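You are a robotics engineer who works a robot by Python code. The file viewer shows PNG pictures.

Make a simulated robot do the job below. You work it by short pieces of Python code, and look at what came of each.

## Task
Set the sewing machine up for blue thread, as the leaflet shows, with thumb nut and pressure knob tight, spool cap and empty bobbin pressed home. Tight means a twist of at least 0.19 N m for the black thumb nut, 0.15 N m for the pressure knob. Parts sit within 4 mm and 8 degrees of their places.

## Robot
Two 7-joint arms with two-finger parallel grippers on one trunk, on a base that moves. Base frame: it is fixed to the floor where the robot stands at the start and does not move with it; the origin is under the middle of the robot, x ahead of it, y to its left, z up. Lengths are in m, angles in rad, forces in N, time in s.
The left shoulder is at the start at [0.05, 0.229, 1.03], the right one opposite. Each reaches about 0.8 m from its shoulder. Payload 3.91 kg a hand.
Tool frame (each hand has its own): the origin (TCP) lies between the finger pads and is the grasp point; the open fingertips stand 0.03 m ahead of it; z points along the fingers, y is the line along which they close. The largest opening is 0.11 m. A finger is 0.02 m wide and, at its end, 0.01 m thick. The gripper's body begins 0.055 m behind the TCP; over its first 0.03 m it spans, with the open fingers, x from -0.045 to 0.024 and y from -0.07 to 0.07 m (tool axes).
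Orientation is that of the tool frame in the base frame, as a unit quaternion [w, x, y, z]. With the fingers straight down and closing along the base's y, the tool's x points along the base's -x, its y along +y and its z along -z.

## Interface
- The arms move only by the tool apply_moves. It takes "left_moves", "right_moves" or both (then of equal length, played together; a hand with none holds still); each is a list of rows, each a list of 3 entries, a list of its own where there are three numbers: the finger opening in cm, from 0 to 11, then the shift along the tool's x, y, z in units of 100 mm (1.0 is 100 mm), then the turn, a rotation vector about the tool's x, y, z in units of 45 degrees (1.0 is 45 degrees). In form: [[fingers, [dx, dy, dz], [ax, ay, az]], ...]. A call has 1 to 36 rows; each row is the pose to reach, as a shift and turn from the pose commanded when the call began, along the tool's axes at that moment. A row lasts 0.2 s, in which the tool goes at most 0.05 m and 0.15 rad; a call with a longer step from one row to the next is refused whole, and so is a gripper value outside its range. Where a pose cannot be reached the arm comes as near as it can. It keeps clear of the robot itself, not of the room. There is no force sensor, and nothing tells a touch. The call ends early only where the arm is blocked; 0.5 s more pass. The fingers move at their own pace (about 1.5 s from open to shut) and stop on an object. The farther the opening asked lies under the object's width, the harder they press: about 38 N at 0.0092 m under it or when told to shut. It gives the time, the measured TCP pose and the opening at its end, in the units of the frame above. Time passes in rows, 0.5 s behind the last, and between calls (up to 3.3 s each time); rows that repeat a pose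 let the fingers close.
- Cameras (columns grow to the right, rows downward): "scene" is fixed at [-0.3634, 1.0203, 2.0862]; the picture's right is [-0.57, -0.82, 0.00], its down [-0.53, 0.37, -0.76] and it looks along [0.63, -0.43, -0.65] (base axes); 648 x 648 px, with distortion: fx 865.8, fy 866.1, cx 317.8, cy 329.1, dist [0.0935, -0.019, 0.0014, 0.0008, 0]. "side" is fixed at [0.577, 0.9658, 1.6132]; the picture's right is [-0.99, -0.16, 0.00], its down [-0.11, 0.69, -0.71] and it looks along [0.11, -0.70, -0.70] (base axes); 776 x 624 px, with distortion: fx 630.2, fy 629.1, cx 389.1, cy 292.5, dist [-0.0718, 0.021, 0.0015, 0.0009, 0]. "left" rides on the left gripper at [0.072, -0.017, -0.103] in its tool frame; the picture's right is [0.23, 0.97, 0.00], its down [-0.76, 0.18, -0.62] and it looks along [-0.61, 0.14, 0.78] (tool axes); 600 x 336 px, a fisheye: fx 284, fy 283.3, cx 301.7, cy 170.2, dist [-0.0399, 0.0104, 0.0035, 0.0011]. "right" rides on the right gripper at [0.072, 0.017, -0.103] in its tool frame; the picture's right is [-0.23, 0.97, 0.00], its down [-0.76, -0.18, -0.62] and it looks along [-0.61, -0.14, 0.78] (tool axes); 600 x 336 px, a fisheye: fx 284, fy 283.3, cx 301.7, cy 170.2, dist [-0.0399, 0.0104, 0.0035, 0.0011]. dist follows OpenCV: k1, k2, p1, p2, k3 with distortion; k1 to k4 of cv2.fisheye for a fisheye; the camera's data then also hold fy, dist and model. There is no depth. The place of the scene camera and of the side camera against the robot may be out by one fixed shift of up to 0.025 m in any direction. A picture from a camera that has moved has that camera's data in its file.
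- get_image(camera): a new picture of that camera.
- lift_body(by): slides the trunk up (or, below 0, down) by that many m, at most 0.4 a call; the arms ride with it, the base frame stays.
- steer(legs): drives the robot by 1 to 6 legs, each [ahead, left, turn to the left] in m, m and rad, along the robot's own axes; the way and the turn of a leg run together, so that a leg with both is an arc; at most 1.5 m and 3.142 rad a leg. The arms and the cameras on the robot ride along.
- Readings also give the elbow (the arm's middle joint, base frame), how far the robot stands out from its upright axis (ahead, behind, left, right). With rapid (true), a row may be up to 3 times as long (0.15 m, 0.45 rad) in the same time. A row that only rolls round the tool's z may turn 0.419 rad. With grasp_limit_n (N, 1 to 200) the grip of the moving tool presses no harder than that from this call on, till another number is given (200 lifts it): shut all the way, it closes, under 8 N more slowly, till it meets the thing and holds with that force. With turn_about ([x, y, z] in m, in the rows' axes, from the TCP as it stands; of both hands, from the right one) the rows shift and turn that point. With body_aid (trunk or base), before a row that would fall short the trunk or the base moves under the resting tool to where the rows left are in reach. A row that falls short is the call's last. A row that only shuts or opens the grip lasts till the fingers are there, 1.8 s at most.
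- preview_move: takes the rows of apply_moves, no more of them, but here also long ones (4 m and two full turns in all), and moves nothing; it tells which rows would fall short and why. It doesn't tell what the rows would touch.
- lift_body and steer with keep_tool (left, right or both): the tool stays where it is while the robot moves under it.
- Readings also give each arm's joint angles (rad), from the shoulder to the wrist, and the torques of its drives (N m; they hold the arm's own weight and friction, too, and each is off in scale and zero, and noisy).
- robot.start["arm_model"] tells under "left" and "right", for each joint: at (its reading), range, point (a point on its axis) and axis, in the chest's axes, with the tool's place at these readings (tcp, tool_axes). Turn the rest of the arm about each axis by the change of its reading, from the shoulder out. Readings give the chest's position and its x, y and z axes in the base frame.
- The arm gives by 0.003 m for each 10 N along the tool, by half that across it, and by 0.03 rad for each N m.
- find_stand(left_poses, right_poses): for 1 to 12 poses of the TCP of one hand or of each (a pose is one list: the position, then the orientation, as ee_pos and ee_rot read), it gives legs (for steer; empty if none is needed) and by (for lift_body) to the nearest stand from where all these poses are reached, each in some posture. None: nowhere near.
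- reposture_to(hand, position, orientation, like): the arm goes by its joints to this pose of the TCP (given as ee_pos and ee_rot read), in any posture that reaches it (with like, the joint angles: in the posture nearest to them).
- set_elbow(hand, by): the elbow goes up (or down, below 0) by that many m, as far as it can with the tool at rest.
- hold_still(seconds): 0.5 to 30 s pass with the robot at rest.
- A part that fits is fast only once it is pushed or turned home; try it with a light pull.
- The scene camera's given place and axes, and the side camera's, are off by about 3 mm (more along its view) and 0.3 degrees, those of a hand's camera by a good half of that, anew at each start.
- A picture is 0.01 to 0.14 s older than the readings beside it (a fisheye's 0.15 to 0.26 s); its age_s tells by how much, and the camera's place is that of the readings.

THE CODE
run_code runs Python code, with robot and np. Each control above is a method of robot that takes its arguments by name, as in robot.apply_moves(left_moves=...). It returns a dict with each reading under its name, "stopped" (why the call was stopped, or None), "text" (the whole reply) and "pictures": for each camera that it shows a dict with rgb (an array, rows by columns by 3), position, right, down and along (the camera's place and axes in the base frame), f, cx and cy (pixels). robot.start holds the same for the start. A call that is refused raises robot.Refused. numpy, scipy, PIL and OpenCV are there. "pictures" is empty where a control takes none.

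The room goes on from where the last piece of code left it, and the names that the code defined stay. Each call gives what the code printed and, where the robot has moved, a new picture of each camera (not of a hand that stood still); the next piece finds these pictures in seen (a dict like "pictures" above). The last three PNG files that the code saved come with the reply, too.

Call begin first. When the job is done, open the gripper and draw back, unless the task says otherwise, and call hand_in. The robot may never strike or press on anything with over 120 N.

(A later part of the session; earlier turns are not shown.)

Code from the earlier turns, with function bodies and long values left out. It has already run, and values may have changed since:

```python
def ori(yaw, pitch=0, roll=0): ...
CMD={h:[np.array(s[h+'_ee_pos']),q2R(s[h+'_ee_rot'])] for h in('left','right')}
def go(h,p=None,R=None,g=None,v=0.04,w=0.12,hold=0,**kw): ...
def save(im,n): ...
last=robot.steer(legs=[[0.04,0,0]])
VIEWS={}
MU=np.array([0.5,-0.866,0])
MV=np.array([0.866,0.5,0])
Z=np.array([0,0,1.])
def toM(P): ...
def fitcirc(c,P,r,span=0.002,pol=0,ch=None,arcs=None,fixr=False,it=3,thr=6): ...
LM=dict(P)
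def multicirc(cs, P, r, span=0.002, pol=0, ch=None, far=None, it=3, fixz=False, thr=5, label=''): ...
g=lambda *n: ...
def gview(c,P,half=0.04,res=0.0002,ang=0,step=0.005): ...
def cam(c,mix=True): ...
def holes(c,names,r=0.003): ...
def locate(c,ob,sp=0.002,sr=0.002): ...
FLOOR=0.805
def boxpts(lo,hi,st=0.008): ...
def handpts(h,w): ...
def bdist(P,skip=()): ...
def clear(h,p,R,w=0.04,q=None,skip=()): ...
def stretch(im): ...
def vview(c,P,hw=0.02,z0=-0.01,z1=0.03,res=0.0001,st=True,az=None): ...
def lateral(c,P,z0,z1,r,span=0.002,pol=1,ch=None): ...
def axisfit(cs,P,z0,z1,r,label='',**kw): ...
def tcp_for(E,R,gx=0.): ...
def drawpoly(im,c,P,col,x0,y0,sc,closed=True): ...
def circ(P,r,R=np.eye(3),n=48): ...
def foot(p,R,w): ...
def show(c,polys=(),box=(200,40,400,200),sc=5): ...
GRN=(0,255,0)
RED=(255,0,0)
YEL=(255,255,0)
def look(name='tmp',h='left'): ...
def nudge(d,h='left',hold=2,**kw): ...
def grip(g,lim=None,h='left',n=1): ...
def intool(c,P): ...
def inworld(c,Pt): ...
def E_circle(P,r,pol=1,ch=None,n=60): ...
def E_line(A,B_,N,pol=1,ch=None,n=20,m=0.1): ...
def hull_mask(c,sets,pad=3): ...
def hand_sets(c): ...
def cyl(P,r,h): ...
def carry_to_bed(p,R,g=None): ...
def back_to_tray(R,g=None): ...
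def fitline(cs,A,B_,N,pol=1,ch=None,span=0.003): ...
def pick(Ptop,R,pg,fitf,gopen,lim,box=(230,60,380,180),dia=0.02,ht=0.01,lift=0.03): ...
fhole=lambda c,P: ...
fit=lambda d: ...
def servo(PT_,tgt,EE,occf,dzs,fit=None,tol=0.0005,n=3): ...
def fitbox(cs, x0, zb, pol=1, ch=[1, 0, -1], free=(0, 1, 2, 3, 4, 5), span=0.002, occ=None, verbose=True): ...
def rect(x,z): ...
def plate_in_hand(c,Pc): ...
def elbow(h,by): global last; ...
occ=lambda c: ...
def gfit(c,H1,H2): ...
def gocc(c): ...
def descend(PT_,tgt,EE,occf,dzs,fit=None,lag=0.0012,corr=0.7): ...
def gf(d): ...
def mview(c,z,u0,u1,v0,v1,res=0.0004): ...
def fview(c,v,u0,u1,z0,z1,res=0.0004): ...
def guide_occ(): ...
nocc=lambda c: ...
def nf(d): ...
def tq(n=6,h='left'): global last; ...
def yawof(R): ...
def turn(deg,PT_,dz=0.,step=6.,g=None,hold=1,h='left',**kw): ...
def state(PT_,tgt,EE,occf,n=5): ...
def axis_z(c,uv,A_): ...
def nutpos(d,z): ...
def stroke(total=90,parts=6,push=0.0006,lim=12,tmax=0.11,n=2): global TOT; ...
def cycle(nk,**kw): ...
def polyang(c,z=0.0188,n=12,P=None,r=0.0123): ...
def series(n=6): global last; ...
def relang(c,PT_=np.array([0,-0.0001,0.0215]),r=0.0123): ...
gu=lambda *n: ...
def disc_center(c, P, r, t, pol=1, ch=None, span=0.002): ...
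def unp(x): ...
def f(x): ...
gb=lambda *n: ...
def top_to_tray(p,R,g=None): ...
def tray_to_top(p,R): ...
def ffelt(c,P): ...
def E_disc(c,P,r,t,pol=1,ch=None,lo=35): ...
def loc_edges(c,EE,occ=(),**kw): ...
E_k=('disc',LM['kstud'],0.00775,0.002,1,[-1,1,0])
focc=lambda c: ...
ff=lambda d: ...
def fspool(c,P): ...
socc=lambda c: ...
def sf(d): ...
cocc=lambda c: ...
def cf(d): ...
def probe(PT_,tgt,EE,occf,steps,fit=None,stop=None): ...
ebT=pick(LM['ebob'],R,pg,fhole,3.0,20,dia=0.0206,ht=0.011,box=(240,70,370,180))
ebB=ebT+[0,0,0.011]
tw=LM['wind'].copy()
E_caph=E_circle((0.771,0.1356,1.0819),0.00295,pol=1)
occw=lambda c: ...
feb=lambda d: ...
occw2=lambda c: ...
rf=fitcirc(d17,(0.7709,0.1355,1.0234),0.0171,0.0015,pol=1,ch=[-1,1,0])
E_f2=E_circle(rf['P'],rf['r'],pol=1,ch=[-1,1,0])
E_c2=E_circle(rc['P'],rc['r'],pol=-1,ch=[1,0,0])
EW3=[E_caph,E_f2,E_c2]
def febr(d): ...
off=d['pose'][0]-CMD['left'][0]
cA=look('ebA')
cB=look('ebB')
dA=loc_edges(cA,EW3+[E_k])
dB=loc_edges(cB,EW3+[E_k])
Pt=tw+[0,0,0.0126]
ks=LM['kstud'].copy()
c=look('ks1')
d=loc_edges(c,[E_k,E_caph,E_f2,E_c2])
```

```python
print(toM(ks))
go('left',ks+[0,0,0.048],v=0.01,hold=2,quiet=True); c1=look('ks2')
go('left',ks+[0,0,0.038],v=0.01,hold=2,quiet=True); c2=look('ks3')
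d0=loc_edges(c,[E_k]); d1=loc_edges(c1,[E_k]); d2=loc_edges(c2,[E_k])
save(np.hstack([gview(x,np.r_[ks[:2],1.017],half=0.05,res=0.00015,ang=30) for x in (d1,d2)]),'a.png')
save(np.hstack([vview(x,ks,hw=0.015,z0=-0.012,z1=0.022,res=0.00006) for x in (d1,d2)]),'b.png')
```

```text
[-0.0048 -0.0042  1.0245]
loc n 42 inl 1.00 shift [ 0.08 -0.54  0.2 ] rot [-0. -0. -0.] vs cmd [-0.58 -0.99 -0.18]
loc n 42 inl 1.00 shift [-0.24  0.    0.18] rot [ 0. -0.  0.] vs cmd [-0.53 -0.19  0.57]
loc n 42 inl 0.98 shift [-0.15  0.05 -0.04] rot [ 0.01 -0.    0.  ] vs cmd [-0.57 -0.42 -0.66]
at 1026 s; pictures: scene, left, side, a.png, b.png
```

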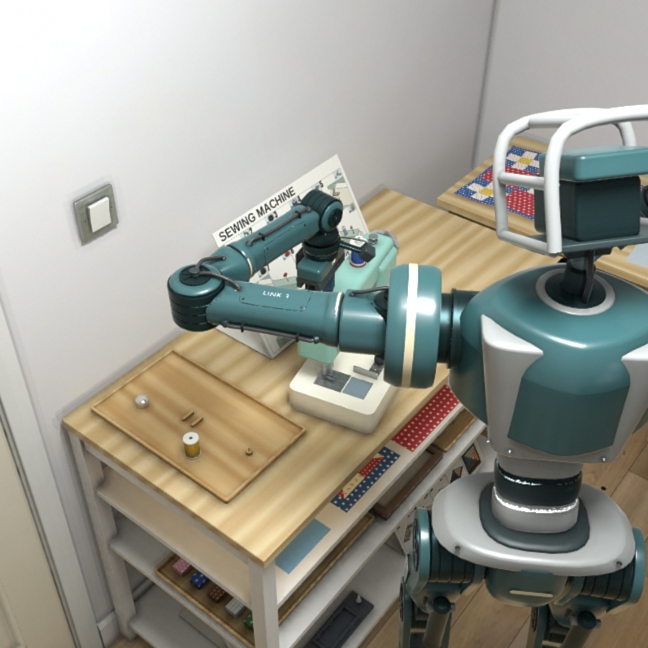

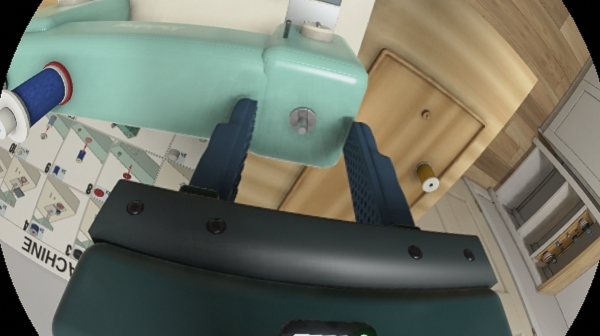

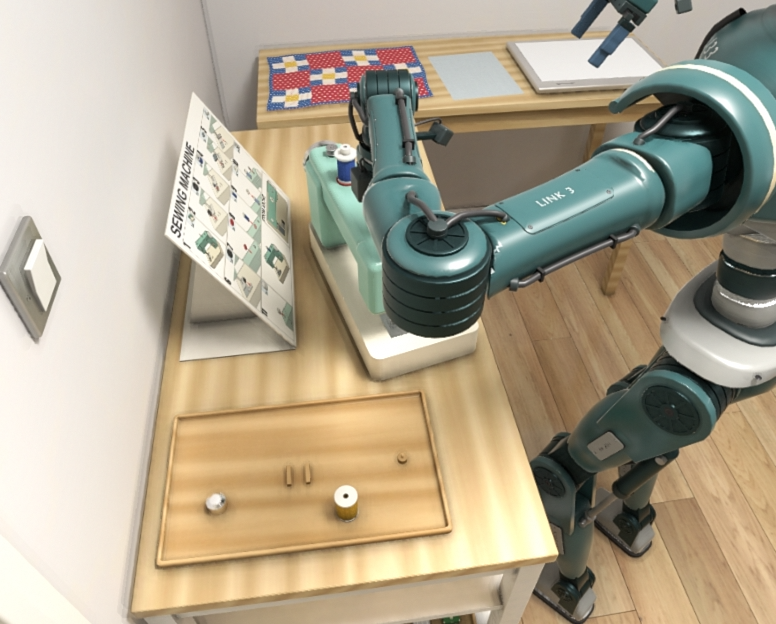

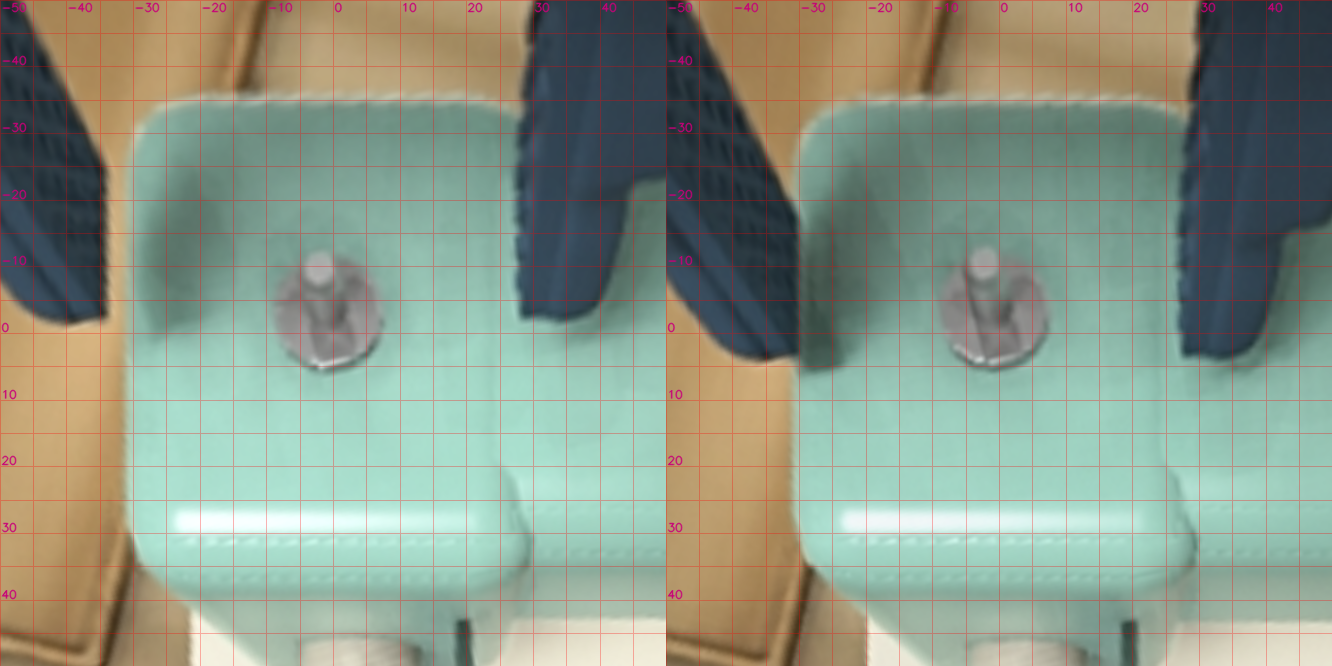

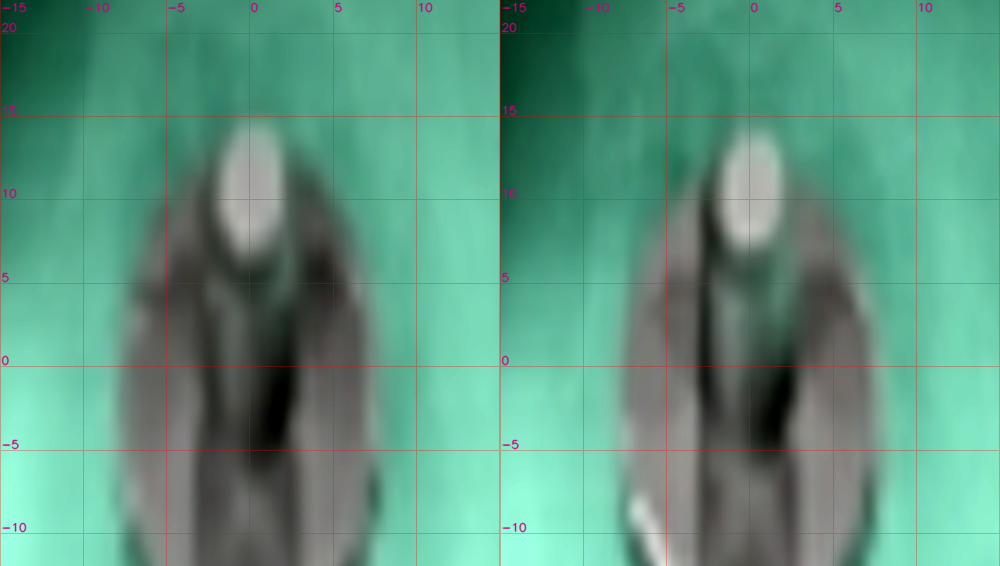

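```python
print(MU,MV)
K0=np.r_[ks[:2],1.017]
HM=lambda u,v,z=0:K0+u*1e-3*MU+v*1e-3*MV+z*1e-3*Z
chg=[-1,1,0]
ds=[d0,d1,d2]
Ls={'back':(HM(-22,35.5),HM(22,35.5),MV,-1),'left':(HM(-31,-28),HM(-31,28),-MU,-1),'armback':(HM(45,32),HM(120,32),MV,-1)}
for k,(A,B_,N,pol) in Ls.items(): print(k,fitline(ds,A,B_,N,pol,chg,span=0.004))
top_to_tray(LM['knob']+[0,0,0.06],ori(17,0),g=5)
c=look('kn1')
save(show(c,[(circ(LM['knob'],0.0129),GRN)],box=(230,30,380,160),sc=7),'a.png')
```

```text
[ 0.5   -0.866  0.   ] [0.866 0.5   0.   ]
back [np.float64(-0.1), np.float64(-0.27), np.float64(-0.45)]
left [np.float64(-0.04), np.float64(-0.02), np.float64(-0.18)]
armback [np.float64(-2.15), np.float64(-2.35), np.float64(-2.67)]
left t=1031 pos [0.8616 0.6054 0.8796] err mm [-0.9  0.2 -0.2] rot err deg [ 0.02 -0.11 -0.2 ] w 0.0503 q [ 1.11  1.42 -1.86  0.77  2.12 -1.02  0.21]
at 1031 s; pictures: scene, left, side, a.png
```

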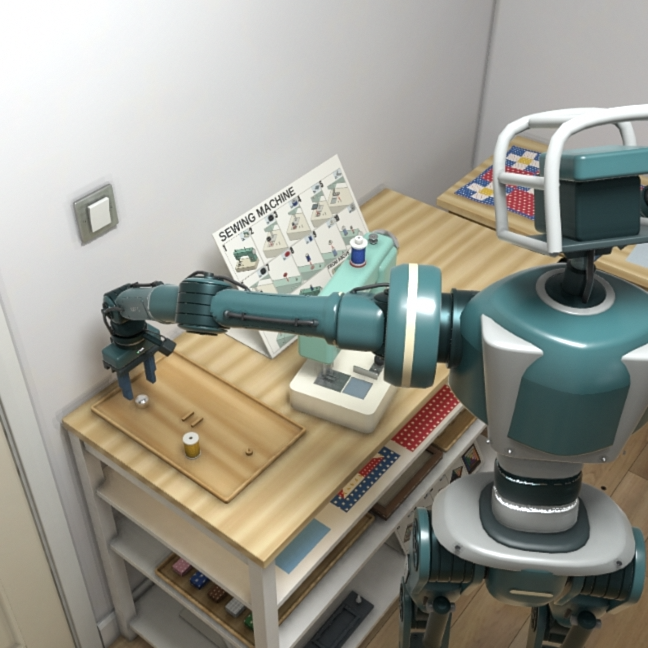

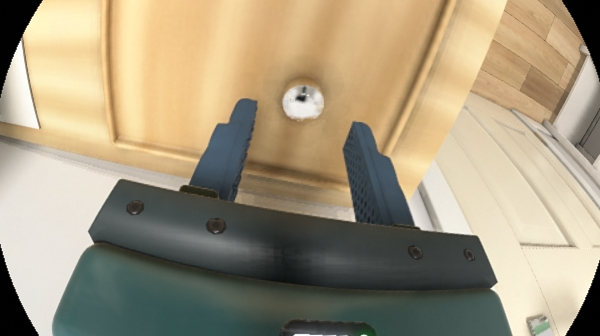

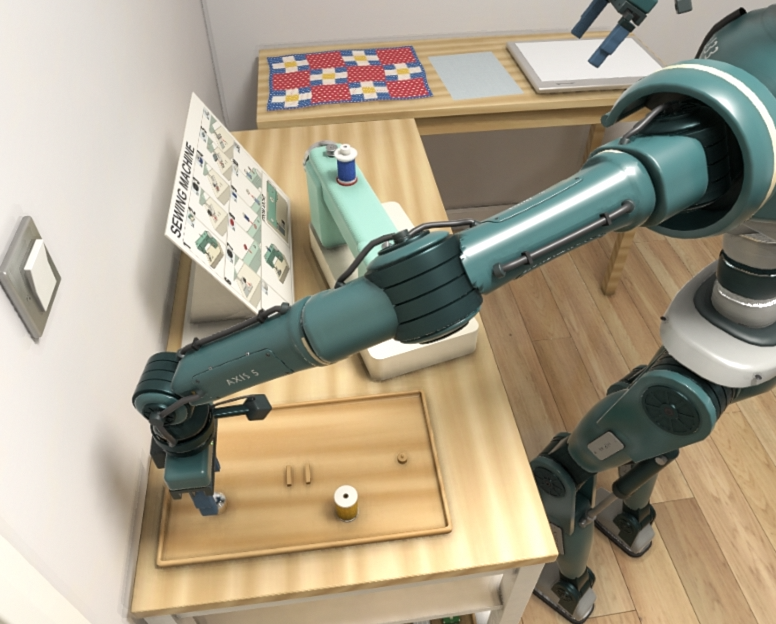

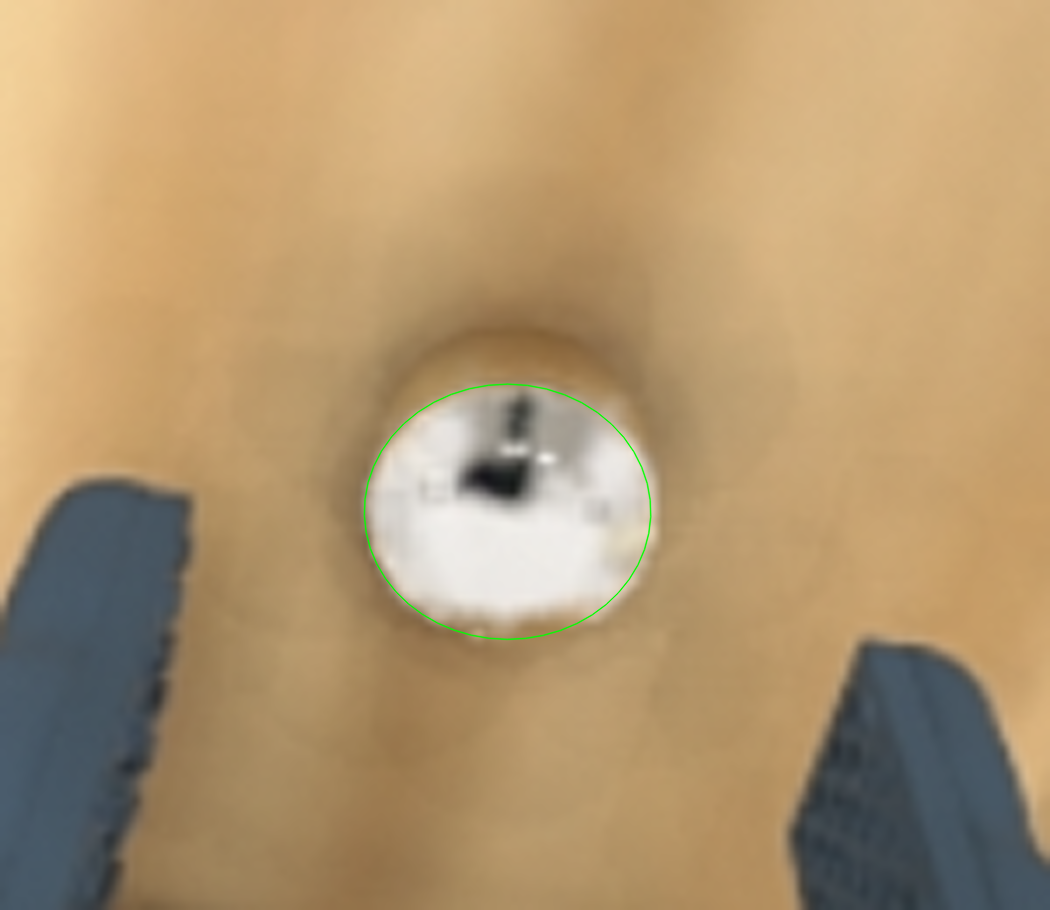

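```python
E_hb=E_line(HM(-22,35.15),HM(22,35.15),MV,-1,chg); E_hl=E_line(HM(-31.1+0.2,-28),HM(-31.1+0.2,28),-MU,-1,chg); E_ab=E_line(HM(45,29.5),HM(120,29.5),MV,-1,chg)
kn=LM['knob'].copy()
for yw in (107,62,-28,-73): print(yw,clear('left',kn+[0,0,0.04],ori(yw,0),w=0.05))
KV=[]
go('left',kn+[0,0,0.04],v=0.015,hold=2,quiet=True); KV.append(look('kn2'))
for yw in (-28,-73):
    go('left',R=ori(yw,0),hold=2,quiet=True); KV.append(look('kn%d'%yw)); print(last['left_joint angles'])
save(np.hstack([vview(x,np.r_[kn[:2],FLOOR],hw=0.02,z0=-0.025,z1=0.04,res=0.0001,st=False) for x in KV]),'a.png')
save(np.hstack([gview(x,kn,half=0.022,res=0.0001) for x in KV]),'b.png')
```

```text
107 ([(0.2176, 'fore', 'head'), (0.2232, 'upper', 'head'), (0.2341, 'body', 'bed')], array([ 1.11,  1.37, -1.97,  0.71,  2.23, -0.97,  1.73]), 0.0)
62 ([(0.2, 'cam', 'bed'), (0.2178, 'fore', 'head'), (0.2235, 'upper', 'head')], array([ 1.07,  1.37, -1.92,  0.71,  2.21, -0.98,  0.95]), 0.0)
-28 ([(0.218, 'fore', 'head'), (0.2238, 'upper', 'head'), (0.2346, 'body', 'bed')], array([ 1.01,  1.37, -1.82,  0.71,  2.17, -0.99, -0.61]), 0.0)
-73 ([(0.2181, 'fore', 'head'), (0.2239, 'upper', 'head'), (0.2341, 'body', 'bed')], array([ 0.99,  1.37, -1.78,  0.71,  2.15, -0.99, -1.39]), 0.0)
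[0.965, 1.368, -1.756, 0.702, 2.152, -1.002, -0.614]
[1.019, 1.367, -1.822, 0.702, 2.168, -1.007, -1.403]
at 1035 s; pictures: scene, left, side, a.png, b.png
```

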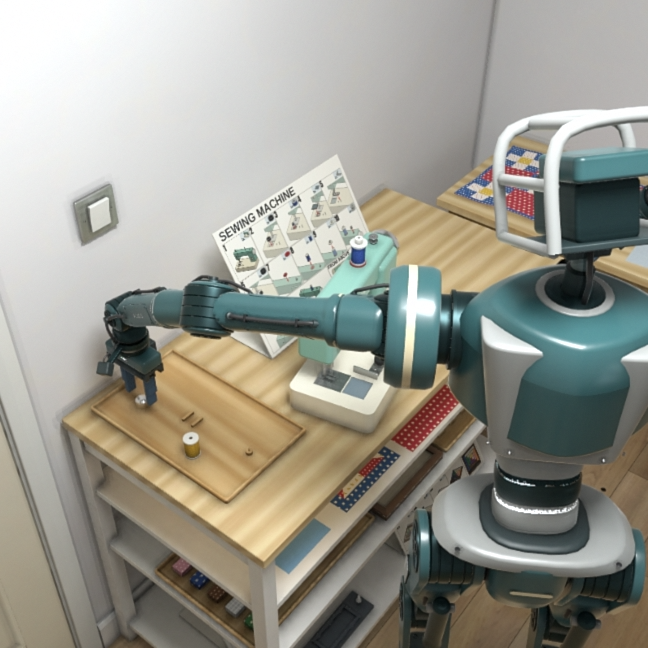

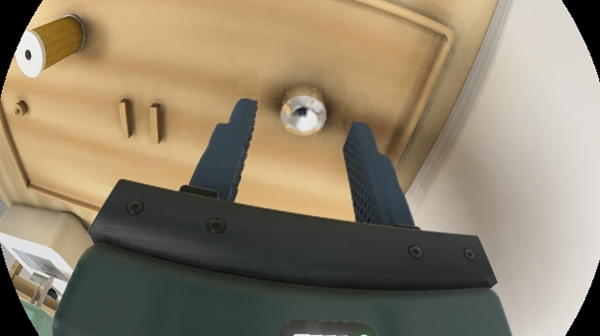

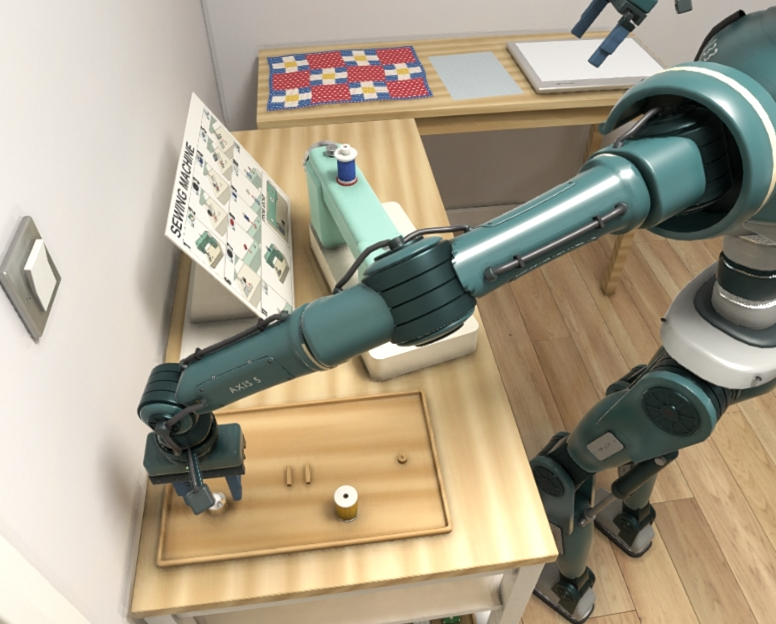

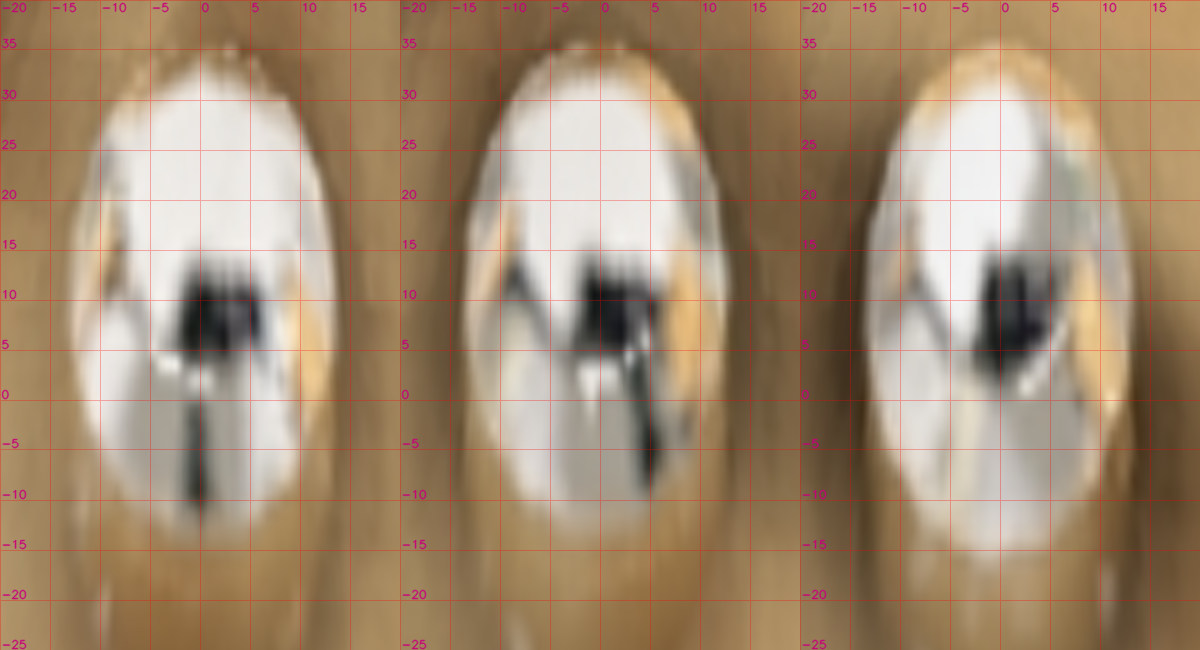

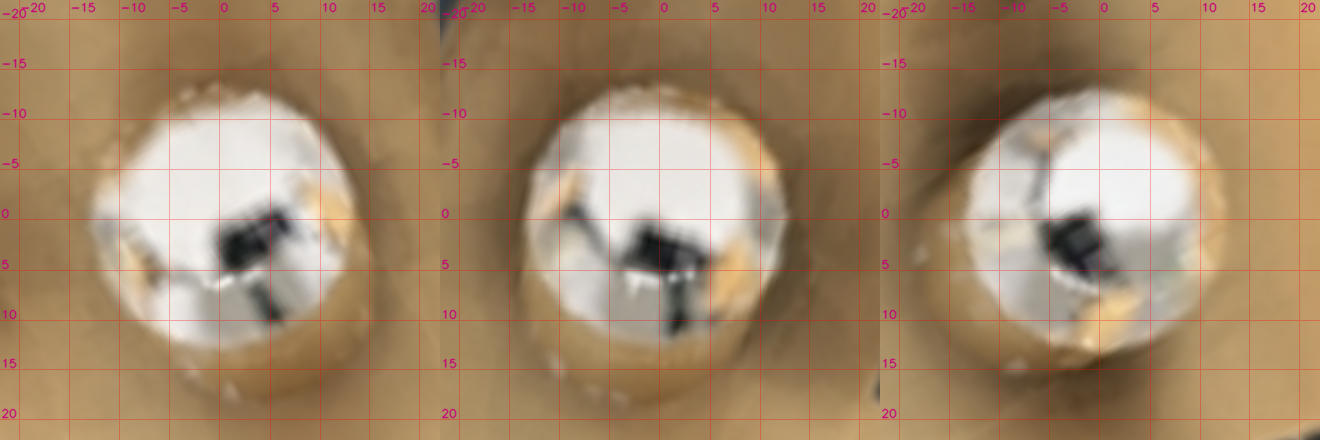

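```python
chk=[-.5,0,1]
Pk,rk=multicirc(KV+[cam(VIEWS['kn1'])],kn,0.0131,0.002,pol=-1,ch=chk,label='knob')
for x in KV:
    r=fitcirc(x,Pk,rk,0.0015,pol=-1,ch=chk,thr=4); print(r['P'],r['r'],r['frac'],(x['pose'][0]-x['cmd'][0])*1e3)
go('left',R=ori(17,0),hold=2,quiet=True)
c=look(); r=fitcirc(c,Pk,rk,0.0015,pol=-1,ch=chk,thr=4); print(r['P'],r['r'],r['frac'],(c['pose'][0]-c['cmd'][0])*1e3)
save(np.hstack([show(x,[(circ(Pk,rk),GRN),(circ(np.r_[Pk[:2],FLOOR],rk),RED)],box=(265,75,345,150),sc=6) for x in (c,KV[1],KV[2])]),'a.png')
```

```text
knob P [0.8625 0.6056 0.8199] dia 25.88 med 0.19 n 245 inl 0.69
[0.8626 0.605  0.8199] 0.012928208476773806 0.7222222222222222 [-0.1709 -0.7986 -0.21  ]
[0.8628 0.6056 0.8199] 0.012898453648910893 0.8472222222222222 [-0.0282 -0.3895 -0.8759]
[0.8624 0.6056 0.8199] 0.012918060397521284 0.75 [ 0.1014 -0.8996  0.2228]
[0.8634 0.6054 0.8199] 0.0129343865319761 0.7083333333333334 [ 0.1649 -0.4472  0.063 ]
at 1039 s; pictures: scene, left, side, a.png
```

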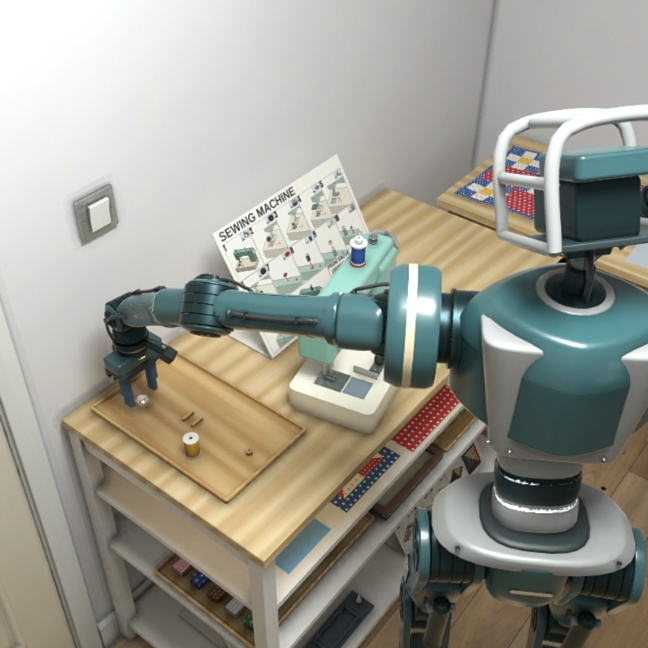

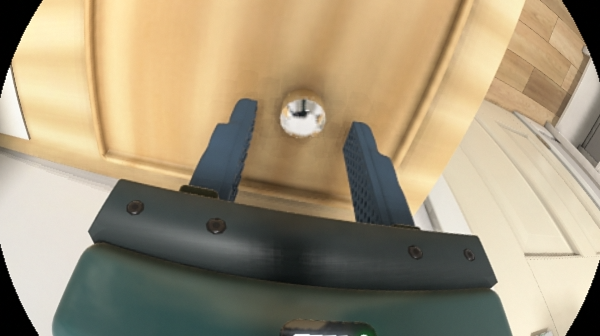

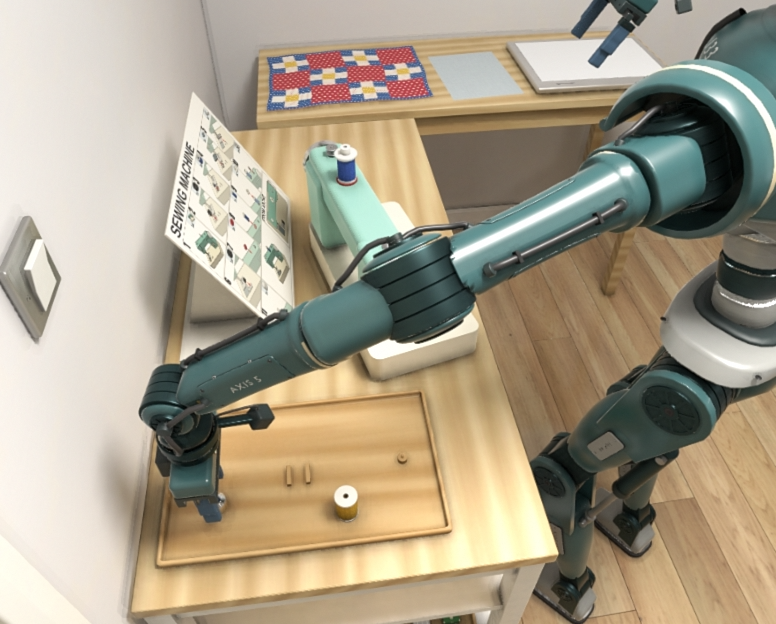

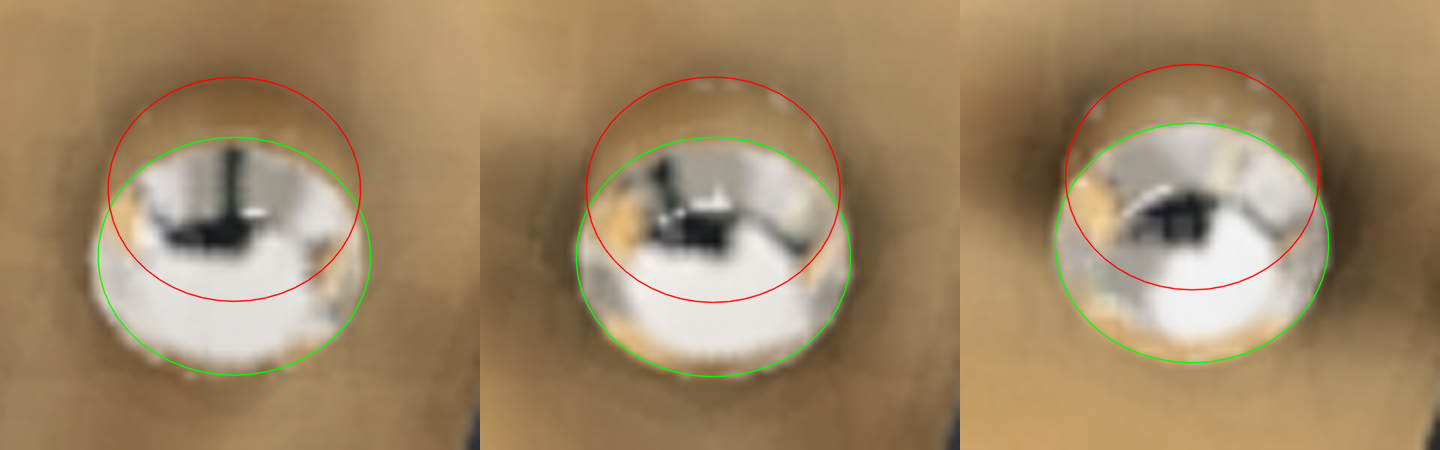

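```python
Pk=np.array([0.8627,0.6055,0.8196]); rk=0.0129
def fknob(c,P):
    return fitcirc(c,P,rk,0.002,pol=-1,ch=chk,thr=3,fixr=True)['P']
Rk=ori(17,0); pg=np.r_[Pk[:2],FLOOR+0.002+0.03]
knT=pick(Pk,Rk,pg,fknob,3.8,16,box=(245,75,365,190),dia=0.0258,ht=0.0146)
print(knT)
```

```text
offset [0.57 1.08 0.  ]
pre [ 0.3662 -0.2821 16.452 ] want [ 0.   0.  17.4]
width 0.0249
held [-0.3289  0.0941 16.4093]
lifted [-0.3778  0.0562 16.4095] 0.0249
[-0.0003  0.0001  0.0164]
at 1043 s; pictures: scene, left, side, a.png
```

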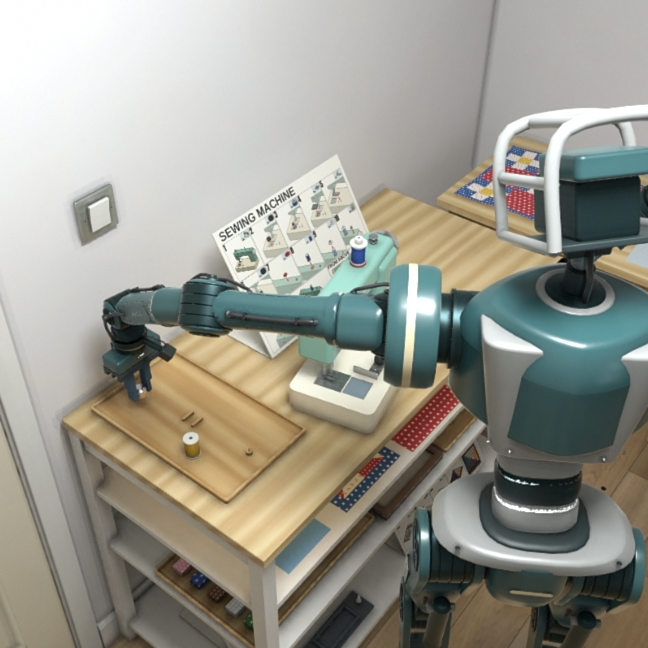

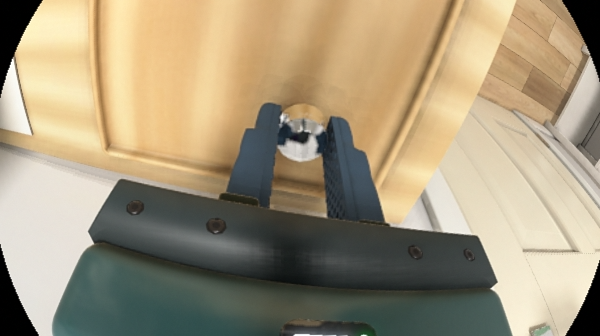

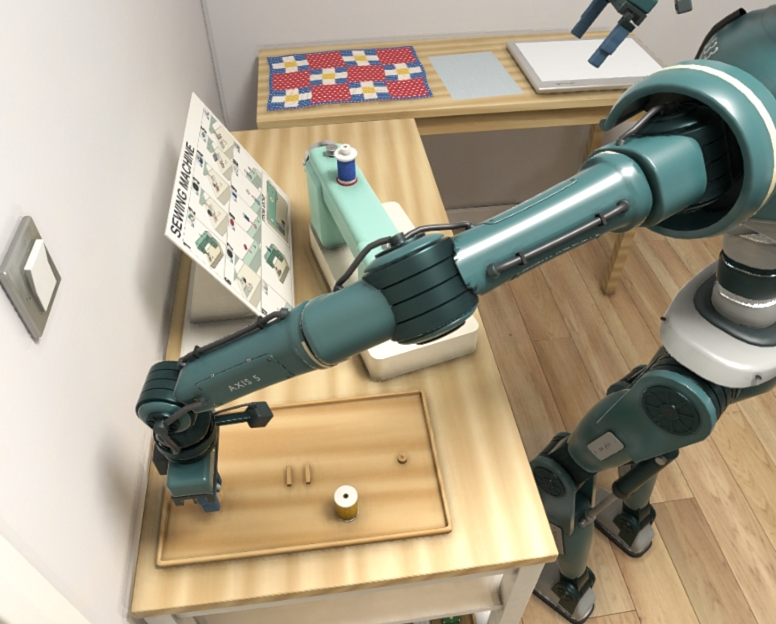

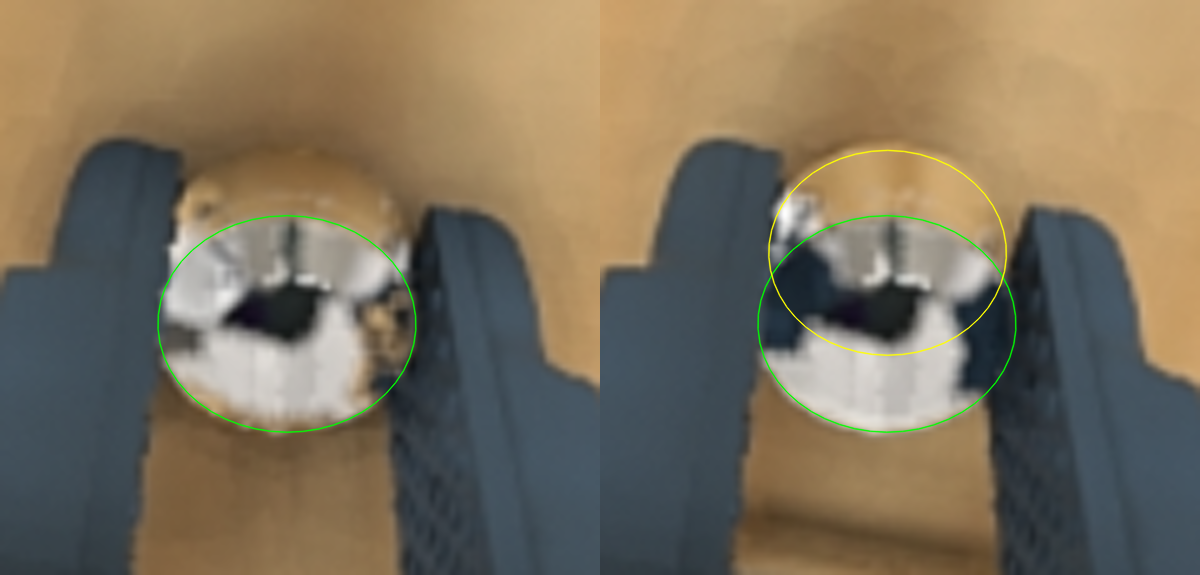

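```python
knT=np.array([-0.0005,0.0,0.0167]); knB=knT+[0,0,0.0146]
Rs=ori(30,0)
for yw in range(-240,91,30): print(yw,clear('left',ks+[0,0,0.031],ori(yw,0),w=0.04,q=[1.39,1.5,-1.3,2.14,1.61,-1.65,1.88+np.radians(yw-30)],skip=('head','arm')))
tray_to_top(ks-Rs@knB+[0,0,0.035],Rs)
EK=[E_k,E_hb,E_hl,E_ab,E_f2]
occk=lambda c:[cyl(inworld(c,knT),0.0145,0.016)]
d=servo(knB,ks,EK,occk,[0.035,0.024],tol=0.0005)
save(show(d,[(circ(ks,0.00775),GRN),(circ(ks+[0,0,0.0107],0.002),RED),(circ(inworld(d,knT),rk),YEL),(circ(inworld(d,knB),rk),YEL),(E_hb[0],GRN),(E_hl[0],GRN)],box=(220,30,400,190),sc=6),'a.png')
```

```text
-240 ([(0.0575, 'fing', 'dial'), (0.0716, 'cam', 'spin'), (0.1155, 'body', 'dial')], array([ 1.34,  1.5 , -1.35,  2.14,  1.55, -1.57, -2.84]), 0.0)
-210 ([(0.0575, 'fing', 'dial'), (0.0894, 'cam', 'spin'), (0.115, 'body', 'spin')], array([ 1.34,  1.5 , -1.35,  2.14,  1.55, -1.57, -2.32]), 0.0)
-180 ([(0.0583, 'fing', 'dial'), (0.1021, 'body', 'spin'), (0.1185, 'box', 'dial')], array([ 1.34,  1.5 , -1.35,  2.14,  1.55, -1.57, -1.8 ]), 0.0)
-150 ([(0.063, 'fing', 'dial'), (0.1066, 'body', 'spin'), (0.1185, 'box', 'dial')], array([ 1.34,  1.5 , -1.35,  2.14,  1.55, -1.57, -1.27]), 0.0)
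-120 ([(0.059, 'fing', 'dial'), (0.1021, 'body', 'spin'), (0.1162, 'box', 'spin')], array([ 1.34,  1.5 , -1.35,  2.14,  1.55, -1.57, -0.75]), 0.0)
-90 ([(0.0575, 'fing', 'dial'), (0.11, 'box', 'spin'), (0.1155, 'body', 'dial')], array([ 1.34,  1.5 , -1.35,  2.14,  1.55, -1.57, -0.22]), 0.0)
-60 ([(0.0575, 'fing', 'dial'), (0.1155, 'body', 'dial'), (0.1178, 'box', 'spin')], array([ 1.34,  1.5 , -1.35,  2.14,  1.55, -1.57,  0.3 ]), 0.0)
-30 ([(0.0575, 'fing', 'dial'), (0.11, 'box', 'spin'), (0.115, 'body', 'spin')], array([ 1.34,  1.5 , -1.35,  2.14,  1.55, -1.57,  0.82]), 0.0)
0 ([(0.0583, 'fing', 'dial'), (0.1021, 'body', 'spin'), (0.1164, 'box', 'spin')], array([ 1.34,  1.5 , -1.35,  2.14,  1.55, -1.57,  1.35]), 0.0)
30 ([(0.063, 'fing', 'dial'), (0.1066, 'body', 'spin'), (0.1327, 'box', 'dial')], array([ 1.34,  1.5 , -1.35,  2.14,  1.55, -1.57,  1.87]), 0.0)
60 ([(0.059, 'fing', 'dial'), (0.1021, 'body', 'spin'), (0.1056, 'cam', 'spin')], array([ 1.34,  1.5 , -1.35,  2.14,  1.55, -1.57,  2.39]), 0.0)
90 ([(0.0575, 'fing', 'dial'), (0.069, 'cam', 'spin'), (0.1155, 'body', 'dial')], array([ 1.34,  1.5 , -1.35,  2.14,  1.55, -1.57,  2.92]), 0.0)
left t=1048 pos [0.6793 0.2906 1.0908] err mm [-1.2 -0.2  0. ] rot err deg [-0.22 -0.06 -0.09] w 0.0249 q [ 1.3   1.49 -1.19  2.14  1.61 -1.67  1.87]
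dz 35.0 err [-0.63 -0.56  1.24] vs cmd [-0.66 -0.38  1.24] n 97 inl 0.90 
dz 35.0 err [ 0.1  -0.48  0.15] vs cmd [-0.57 -0.87  1.4 ] n 97 inl 0.90 
dz 35.0 err [ 0.07 -0.4   0.17] vs cmd [-0.5  -1.27  1.56] n 97 inl 0.87 
dz 24.0 err [ 0.06 -0.4  11.16] vs cmd [-0.5  -1.27  1.56] n 97 inl 0.84 
dz 24.0 err [-0.21  0.6  -0.15] vs cmd [-0.69 -0.67  1.41] n 83 inl 0.86 
dz 24.0 err [ 0.51 -0.26 -0.24] vs cmd [-0.18 -0.94  1.17] n 83 inl 0.90 
dz 24.0 err [ 0.41 -0.2  -0.22] vs cmd [ 0.23 -1.14  0.95] n 83 inl 0.88
at 1052 s; pictures: scene, left, side, a.png
```

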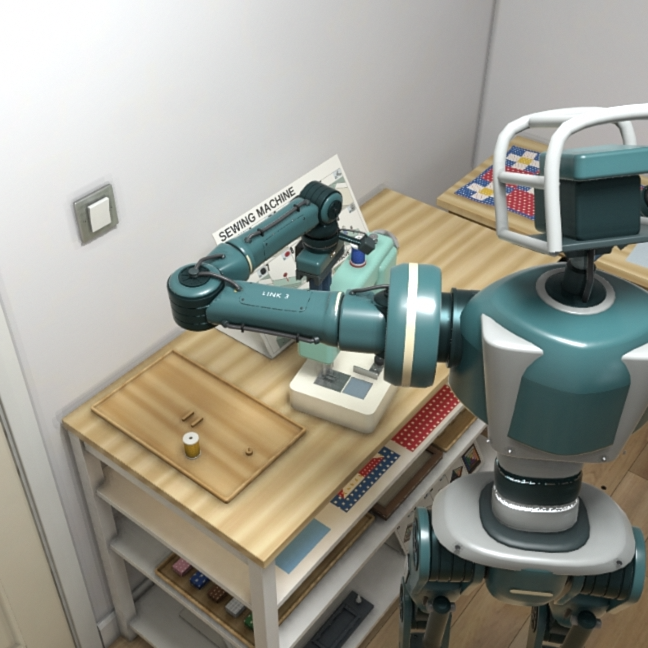

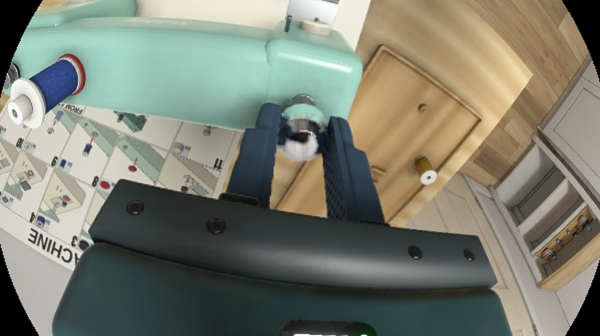

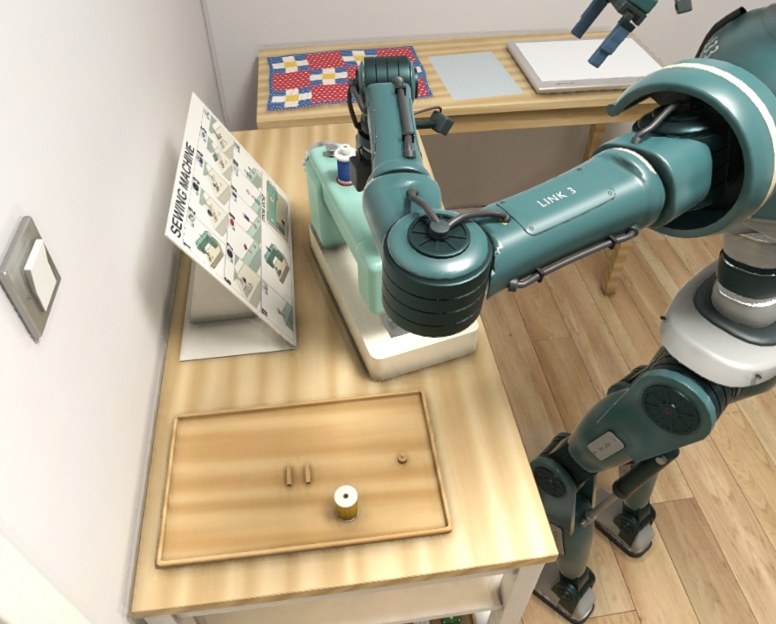

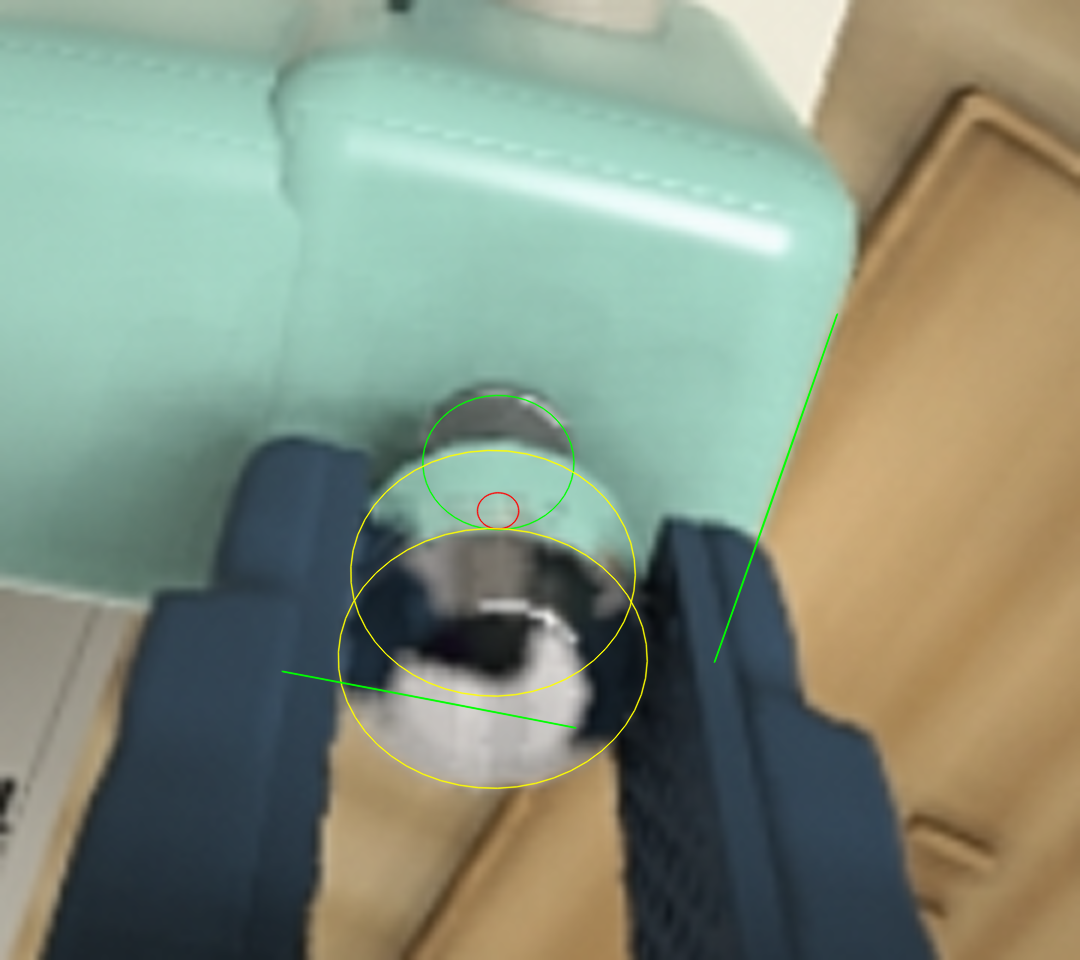

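```python
for x in (d0,d1,d2):
    r=fitcirc(x,rf['P'],rf['r'],0.003,pol=1,ch=[-1,1,0],fixr=True); print('felt',(r['P']-rf['P'])*1e3,r['frac'],'vs cmd',(x['pose'][0]-x['cmd'][0])*1e3, 'tcp',(x['tcp'][0]-x['cmd'][0])*1e3)
for nm in ('ks1','ks2','ks3'):
    cc=cam(VIEWS[nm])
    for EE,l in (([E_k],'k'),(EK,'all'),([E_k,E_hb,E_hl],'near'),([E_hb,E_hl,E_ab,E_f2],'nok')):
        print(nm,l,end=' '); loc_edges(cc,EE)
c=look(); print('tcp',(c['tcp'][0]-c['cmd'][0])*1e3,(c['pose'][0]-c['cmd'][0])*1e3)
for EE,l in (([E_k],'k'),(EK,'all'),([E_k,E_hl],'near'),([E_k,E_hl,E_ab],'near+ab')):
    print(l,end=' '); x=loc_edges(c,EE,occk(c)); print((inworld(x,knB)-ks)*1e3)
```

```text
felt [-1.3319  1.5291  0.    ] 0.4583333333333333 vs cmd [-0.5849 -0.9854 -0.1814] tcp [-1.445  -1.0801 -0.6594]
felt [-1.3626  1.2241  0.    ] 0.4444444444444444 vs cmd [-0.5266 -0.186   0.5679] tcp [ 0.555  -0.3801  0.1406]
felt [-1.8677  1.6707  0.    ] 0.375 vs cmd [-0.5678 -0.4198 -0.6598] tcp [-1.045  -0.9801 -1.6594]
ks1 k loc n 42 inl 1.00 shift [ 0.08 -0.54  0.2 ] rot [-0. -0. -0.] vs cmd [-0.58 -0.99 -0.18]
ks1 all loc n 129 inl 0.88 shift [-0.06 -0.67  0.38] rot [-0.07  0.04 -0.06] vs cmd [-0.72 -1.12  0.  ]
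ks1 near loc n 81 inl 1.00 shift [ 0.18 -0.41 -0.29] rot [-0.01  0.02  0.02] vs cmd [-0.48 -0.85 -0.67]
ks1 nok loc n 92 inl 0.95 shift [-0.56 -1.26  1.39] rot [-0.12  0.03  0.16] vs cmd [-1.22 -1.71  1.01]
ks2 k loc n 42 inl 1.00 shift [-0.24  0.    0.18] rot [ 0. -0.  0.] vs cmd [-0.53 -0.19  0.57]
ks2 all loc n 126 inl 0.94 shift [-0.51 -0.2   0.88] rot [-0.2   0.03  0.06] vs cmd [-0.8  -0.39  1.27]
ks2 near loc n 71 inl 1.00 shift [-0.12  0.11 -0.17] rot [-0.01 -0.01  0.01] vs cmd [-0.41 -0.08  0.21]
ks2 nok loc n 84 inl 0.95 shift [-0.65 -0.58  1.13] rot [-0.11  0.04  0.15] vs cmd [-0.93 -0.77  1.51]
ks3 k loc n 42 inl 0.98 shift [-0.15  0.05 -0.04] rot [ 0.01 -0.    0.  ] vs cmd [-0.57 -0.42 -0.66]
ks3 all loc n 124 inl 0.91 shift [-0.59 -0.31  1.09] rot [-0.2   0.02  0.08] vs cmd [-1.01 -0.77  0.47]
ks3 near loc n 69 inl 0.99 shift [-0.22 -0.02  0.16] rot [ 0.01 -0.01  0.01] vs cmd [-0.64 -0.48 -0.46]
ks3 nok loc n 82 inl 0.95 shift [-0.71 -0.65  1.34] rot [-0.13  0.03  0.16] vs cmd [-1.13 -1.11  0.72]
tcp [ 1.0158 -0.4324 -0.2875] [ 0.4614  0.0055 -0.3706]
k loc n 14 inl 1.00 shift [ 0.13 -0.56 -0.17] rot [-0. -0.  0.] vs cmd [ 0.59 -0.55 -0.54]
[ 0.808   0.4566 22.2851]
all loc n 83 inl 0.89 shift [-0.23 -1.17  1.35] rot [-0.13  0.07  0.04] vs cmd [ 0.23 -1.17  0.98]
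[ 0.4067 -0.2245 23.8082]
near loc n 24 inl 1.00 shift [ 0.11 -0.56 -0.12] rot [-0. -0. -0.] vs cmd [ 0.57 -0.56 -0.49]
[ 0.7832  0.4513 22.3373]
near+ab loc n 44 inl 0.98 shift [ 0.16 -0.47 -0.39] rot [ 0.    0.01 -0.01] vs cmd [ 0.62 -0.46 -0.76]
[ 0.8244  0.5514 22.0719]
at 1052 s; pictures: none, as the robot has not moved
```

```python
E_f3=E_circle(rf['P']+[-0.00155,0.00145,0],rf['r'],pol=1,ch=[-1,1,0])
EK=[E_k,E_hb,E_hl,E_ab,E_f3]
for nm in ('ks1','ks2','ks3'):
    loc_edges(cam(VIEWS[nm]),EK[1:])
knB=np.array([-0.0003,0.0,0.0322])
d=servo(knB,ks,EK,occk,[0.018],tol=0.0004)
d=descend(knB,ks,EK,occk,[0.015,0.013,0.0115,0.010,0.0085,0.007,0.0055,0.004],lag=0.0015)
save(show(d,[(circ(ks,0.00775),GRN),(circ(ks+[0,0,0.0107],0.002),RED),(circ(inworld(d,knT),rk),YEL),(circ(inworld(d,knB),rk),YEL),(E_hb[0],GRN),(E_hl[0],GRN)],box=(220,30,400,190),sc=6),'a.png')
```

```text
loc n 95 inl 0.94 shift [-0.06 -0.65  0.03] rot [ 0.01  0.02 -0.  ] vs cmd [-0.72 -1.1  -0.35]
loc n 85 inl 0.94 shift [-0.1   0.06 -0.17] rot [ 0.02  0.01 -0.01] vs cmd [-0.39 -0.13  0.21]
loc n 82 inl 0.87 shift [-0.19  0.02  0.17] rot [-0.01 -0.01  0.01] vs cmd [-0.61 -0.45 -0.45]
dz 18.0 err [0.54 0.24 3.62] vs cmd [ 0.51 -0.66 -0.3 ] n 83 inl 0.93 
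dz 18.0 err [-0.76  0.07  0.45] vs cmd [-0.26 -0.59  0.14] n 68 inl 0.90 
dz 18.0 err [0.59 0.23 0.41] vs cmd [ 0.34 -0.36  0.55] n 78 inl 0.88 
dz 18.0 err [-0.9  -0.2  -0.71] vs cmd [-0.54 -0.58 -0.16] n 68 inl 0.88 
dz 15.0 pos [ 0.36 -0.07 15.48] vs cmd [ 0.03 -0.56  0.32] n 68 0.87  [6.49, 2.76, 6.01, 0.79]
dz 13.0 pos [ 0.03  0.48 13.5 ] vs cmd [-0.01 -0.09  0.34] n 69 0.87  [7.0, 3.03, 6.09, 0.49]
dz 11.5 pos [ 0.07  0.55 12.35] vs cmd [0.06 0.32 0.69] n 68 0.87  [7.08, 2.83, 6.23, 0.21]
dz 10.0 pos [-0.35 -0.29 10.88] vs cmd [-0.34 -0.1   0.73] n 67 0.88  [6.38, 2.31, 5.65, 0.2]
dz 8.5 pos [-0.18 -0.13  9.52] vs cmd [-0.38 -0.15  0.86] n 67 0.88  [6.57, 2.95, 5.89, 0.37]
dz 7.0 pos [0.17 0.21 7.69] vs cmd [-0.17  0.11  0.53] n 67 0.87  [6.79, 2.3, 6.02, 0.55]
dz 5.5 pos [0.09 0.16 6.39] vs cmd [-0.15  0.19  0.74] n 67 0.84  [6.62, 2.2, 6.15, 0.49]
dz 4.0 pos [ 0.14 -0.24  5.04] vs cmd [-0.04 -0.11  0.88] n 67 0.85  [6.36, 2.11, 6.11, 0.24]
at 1060 s; pictures: scene, left, side, a.png
```

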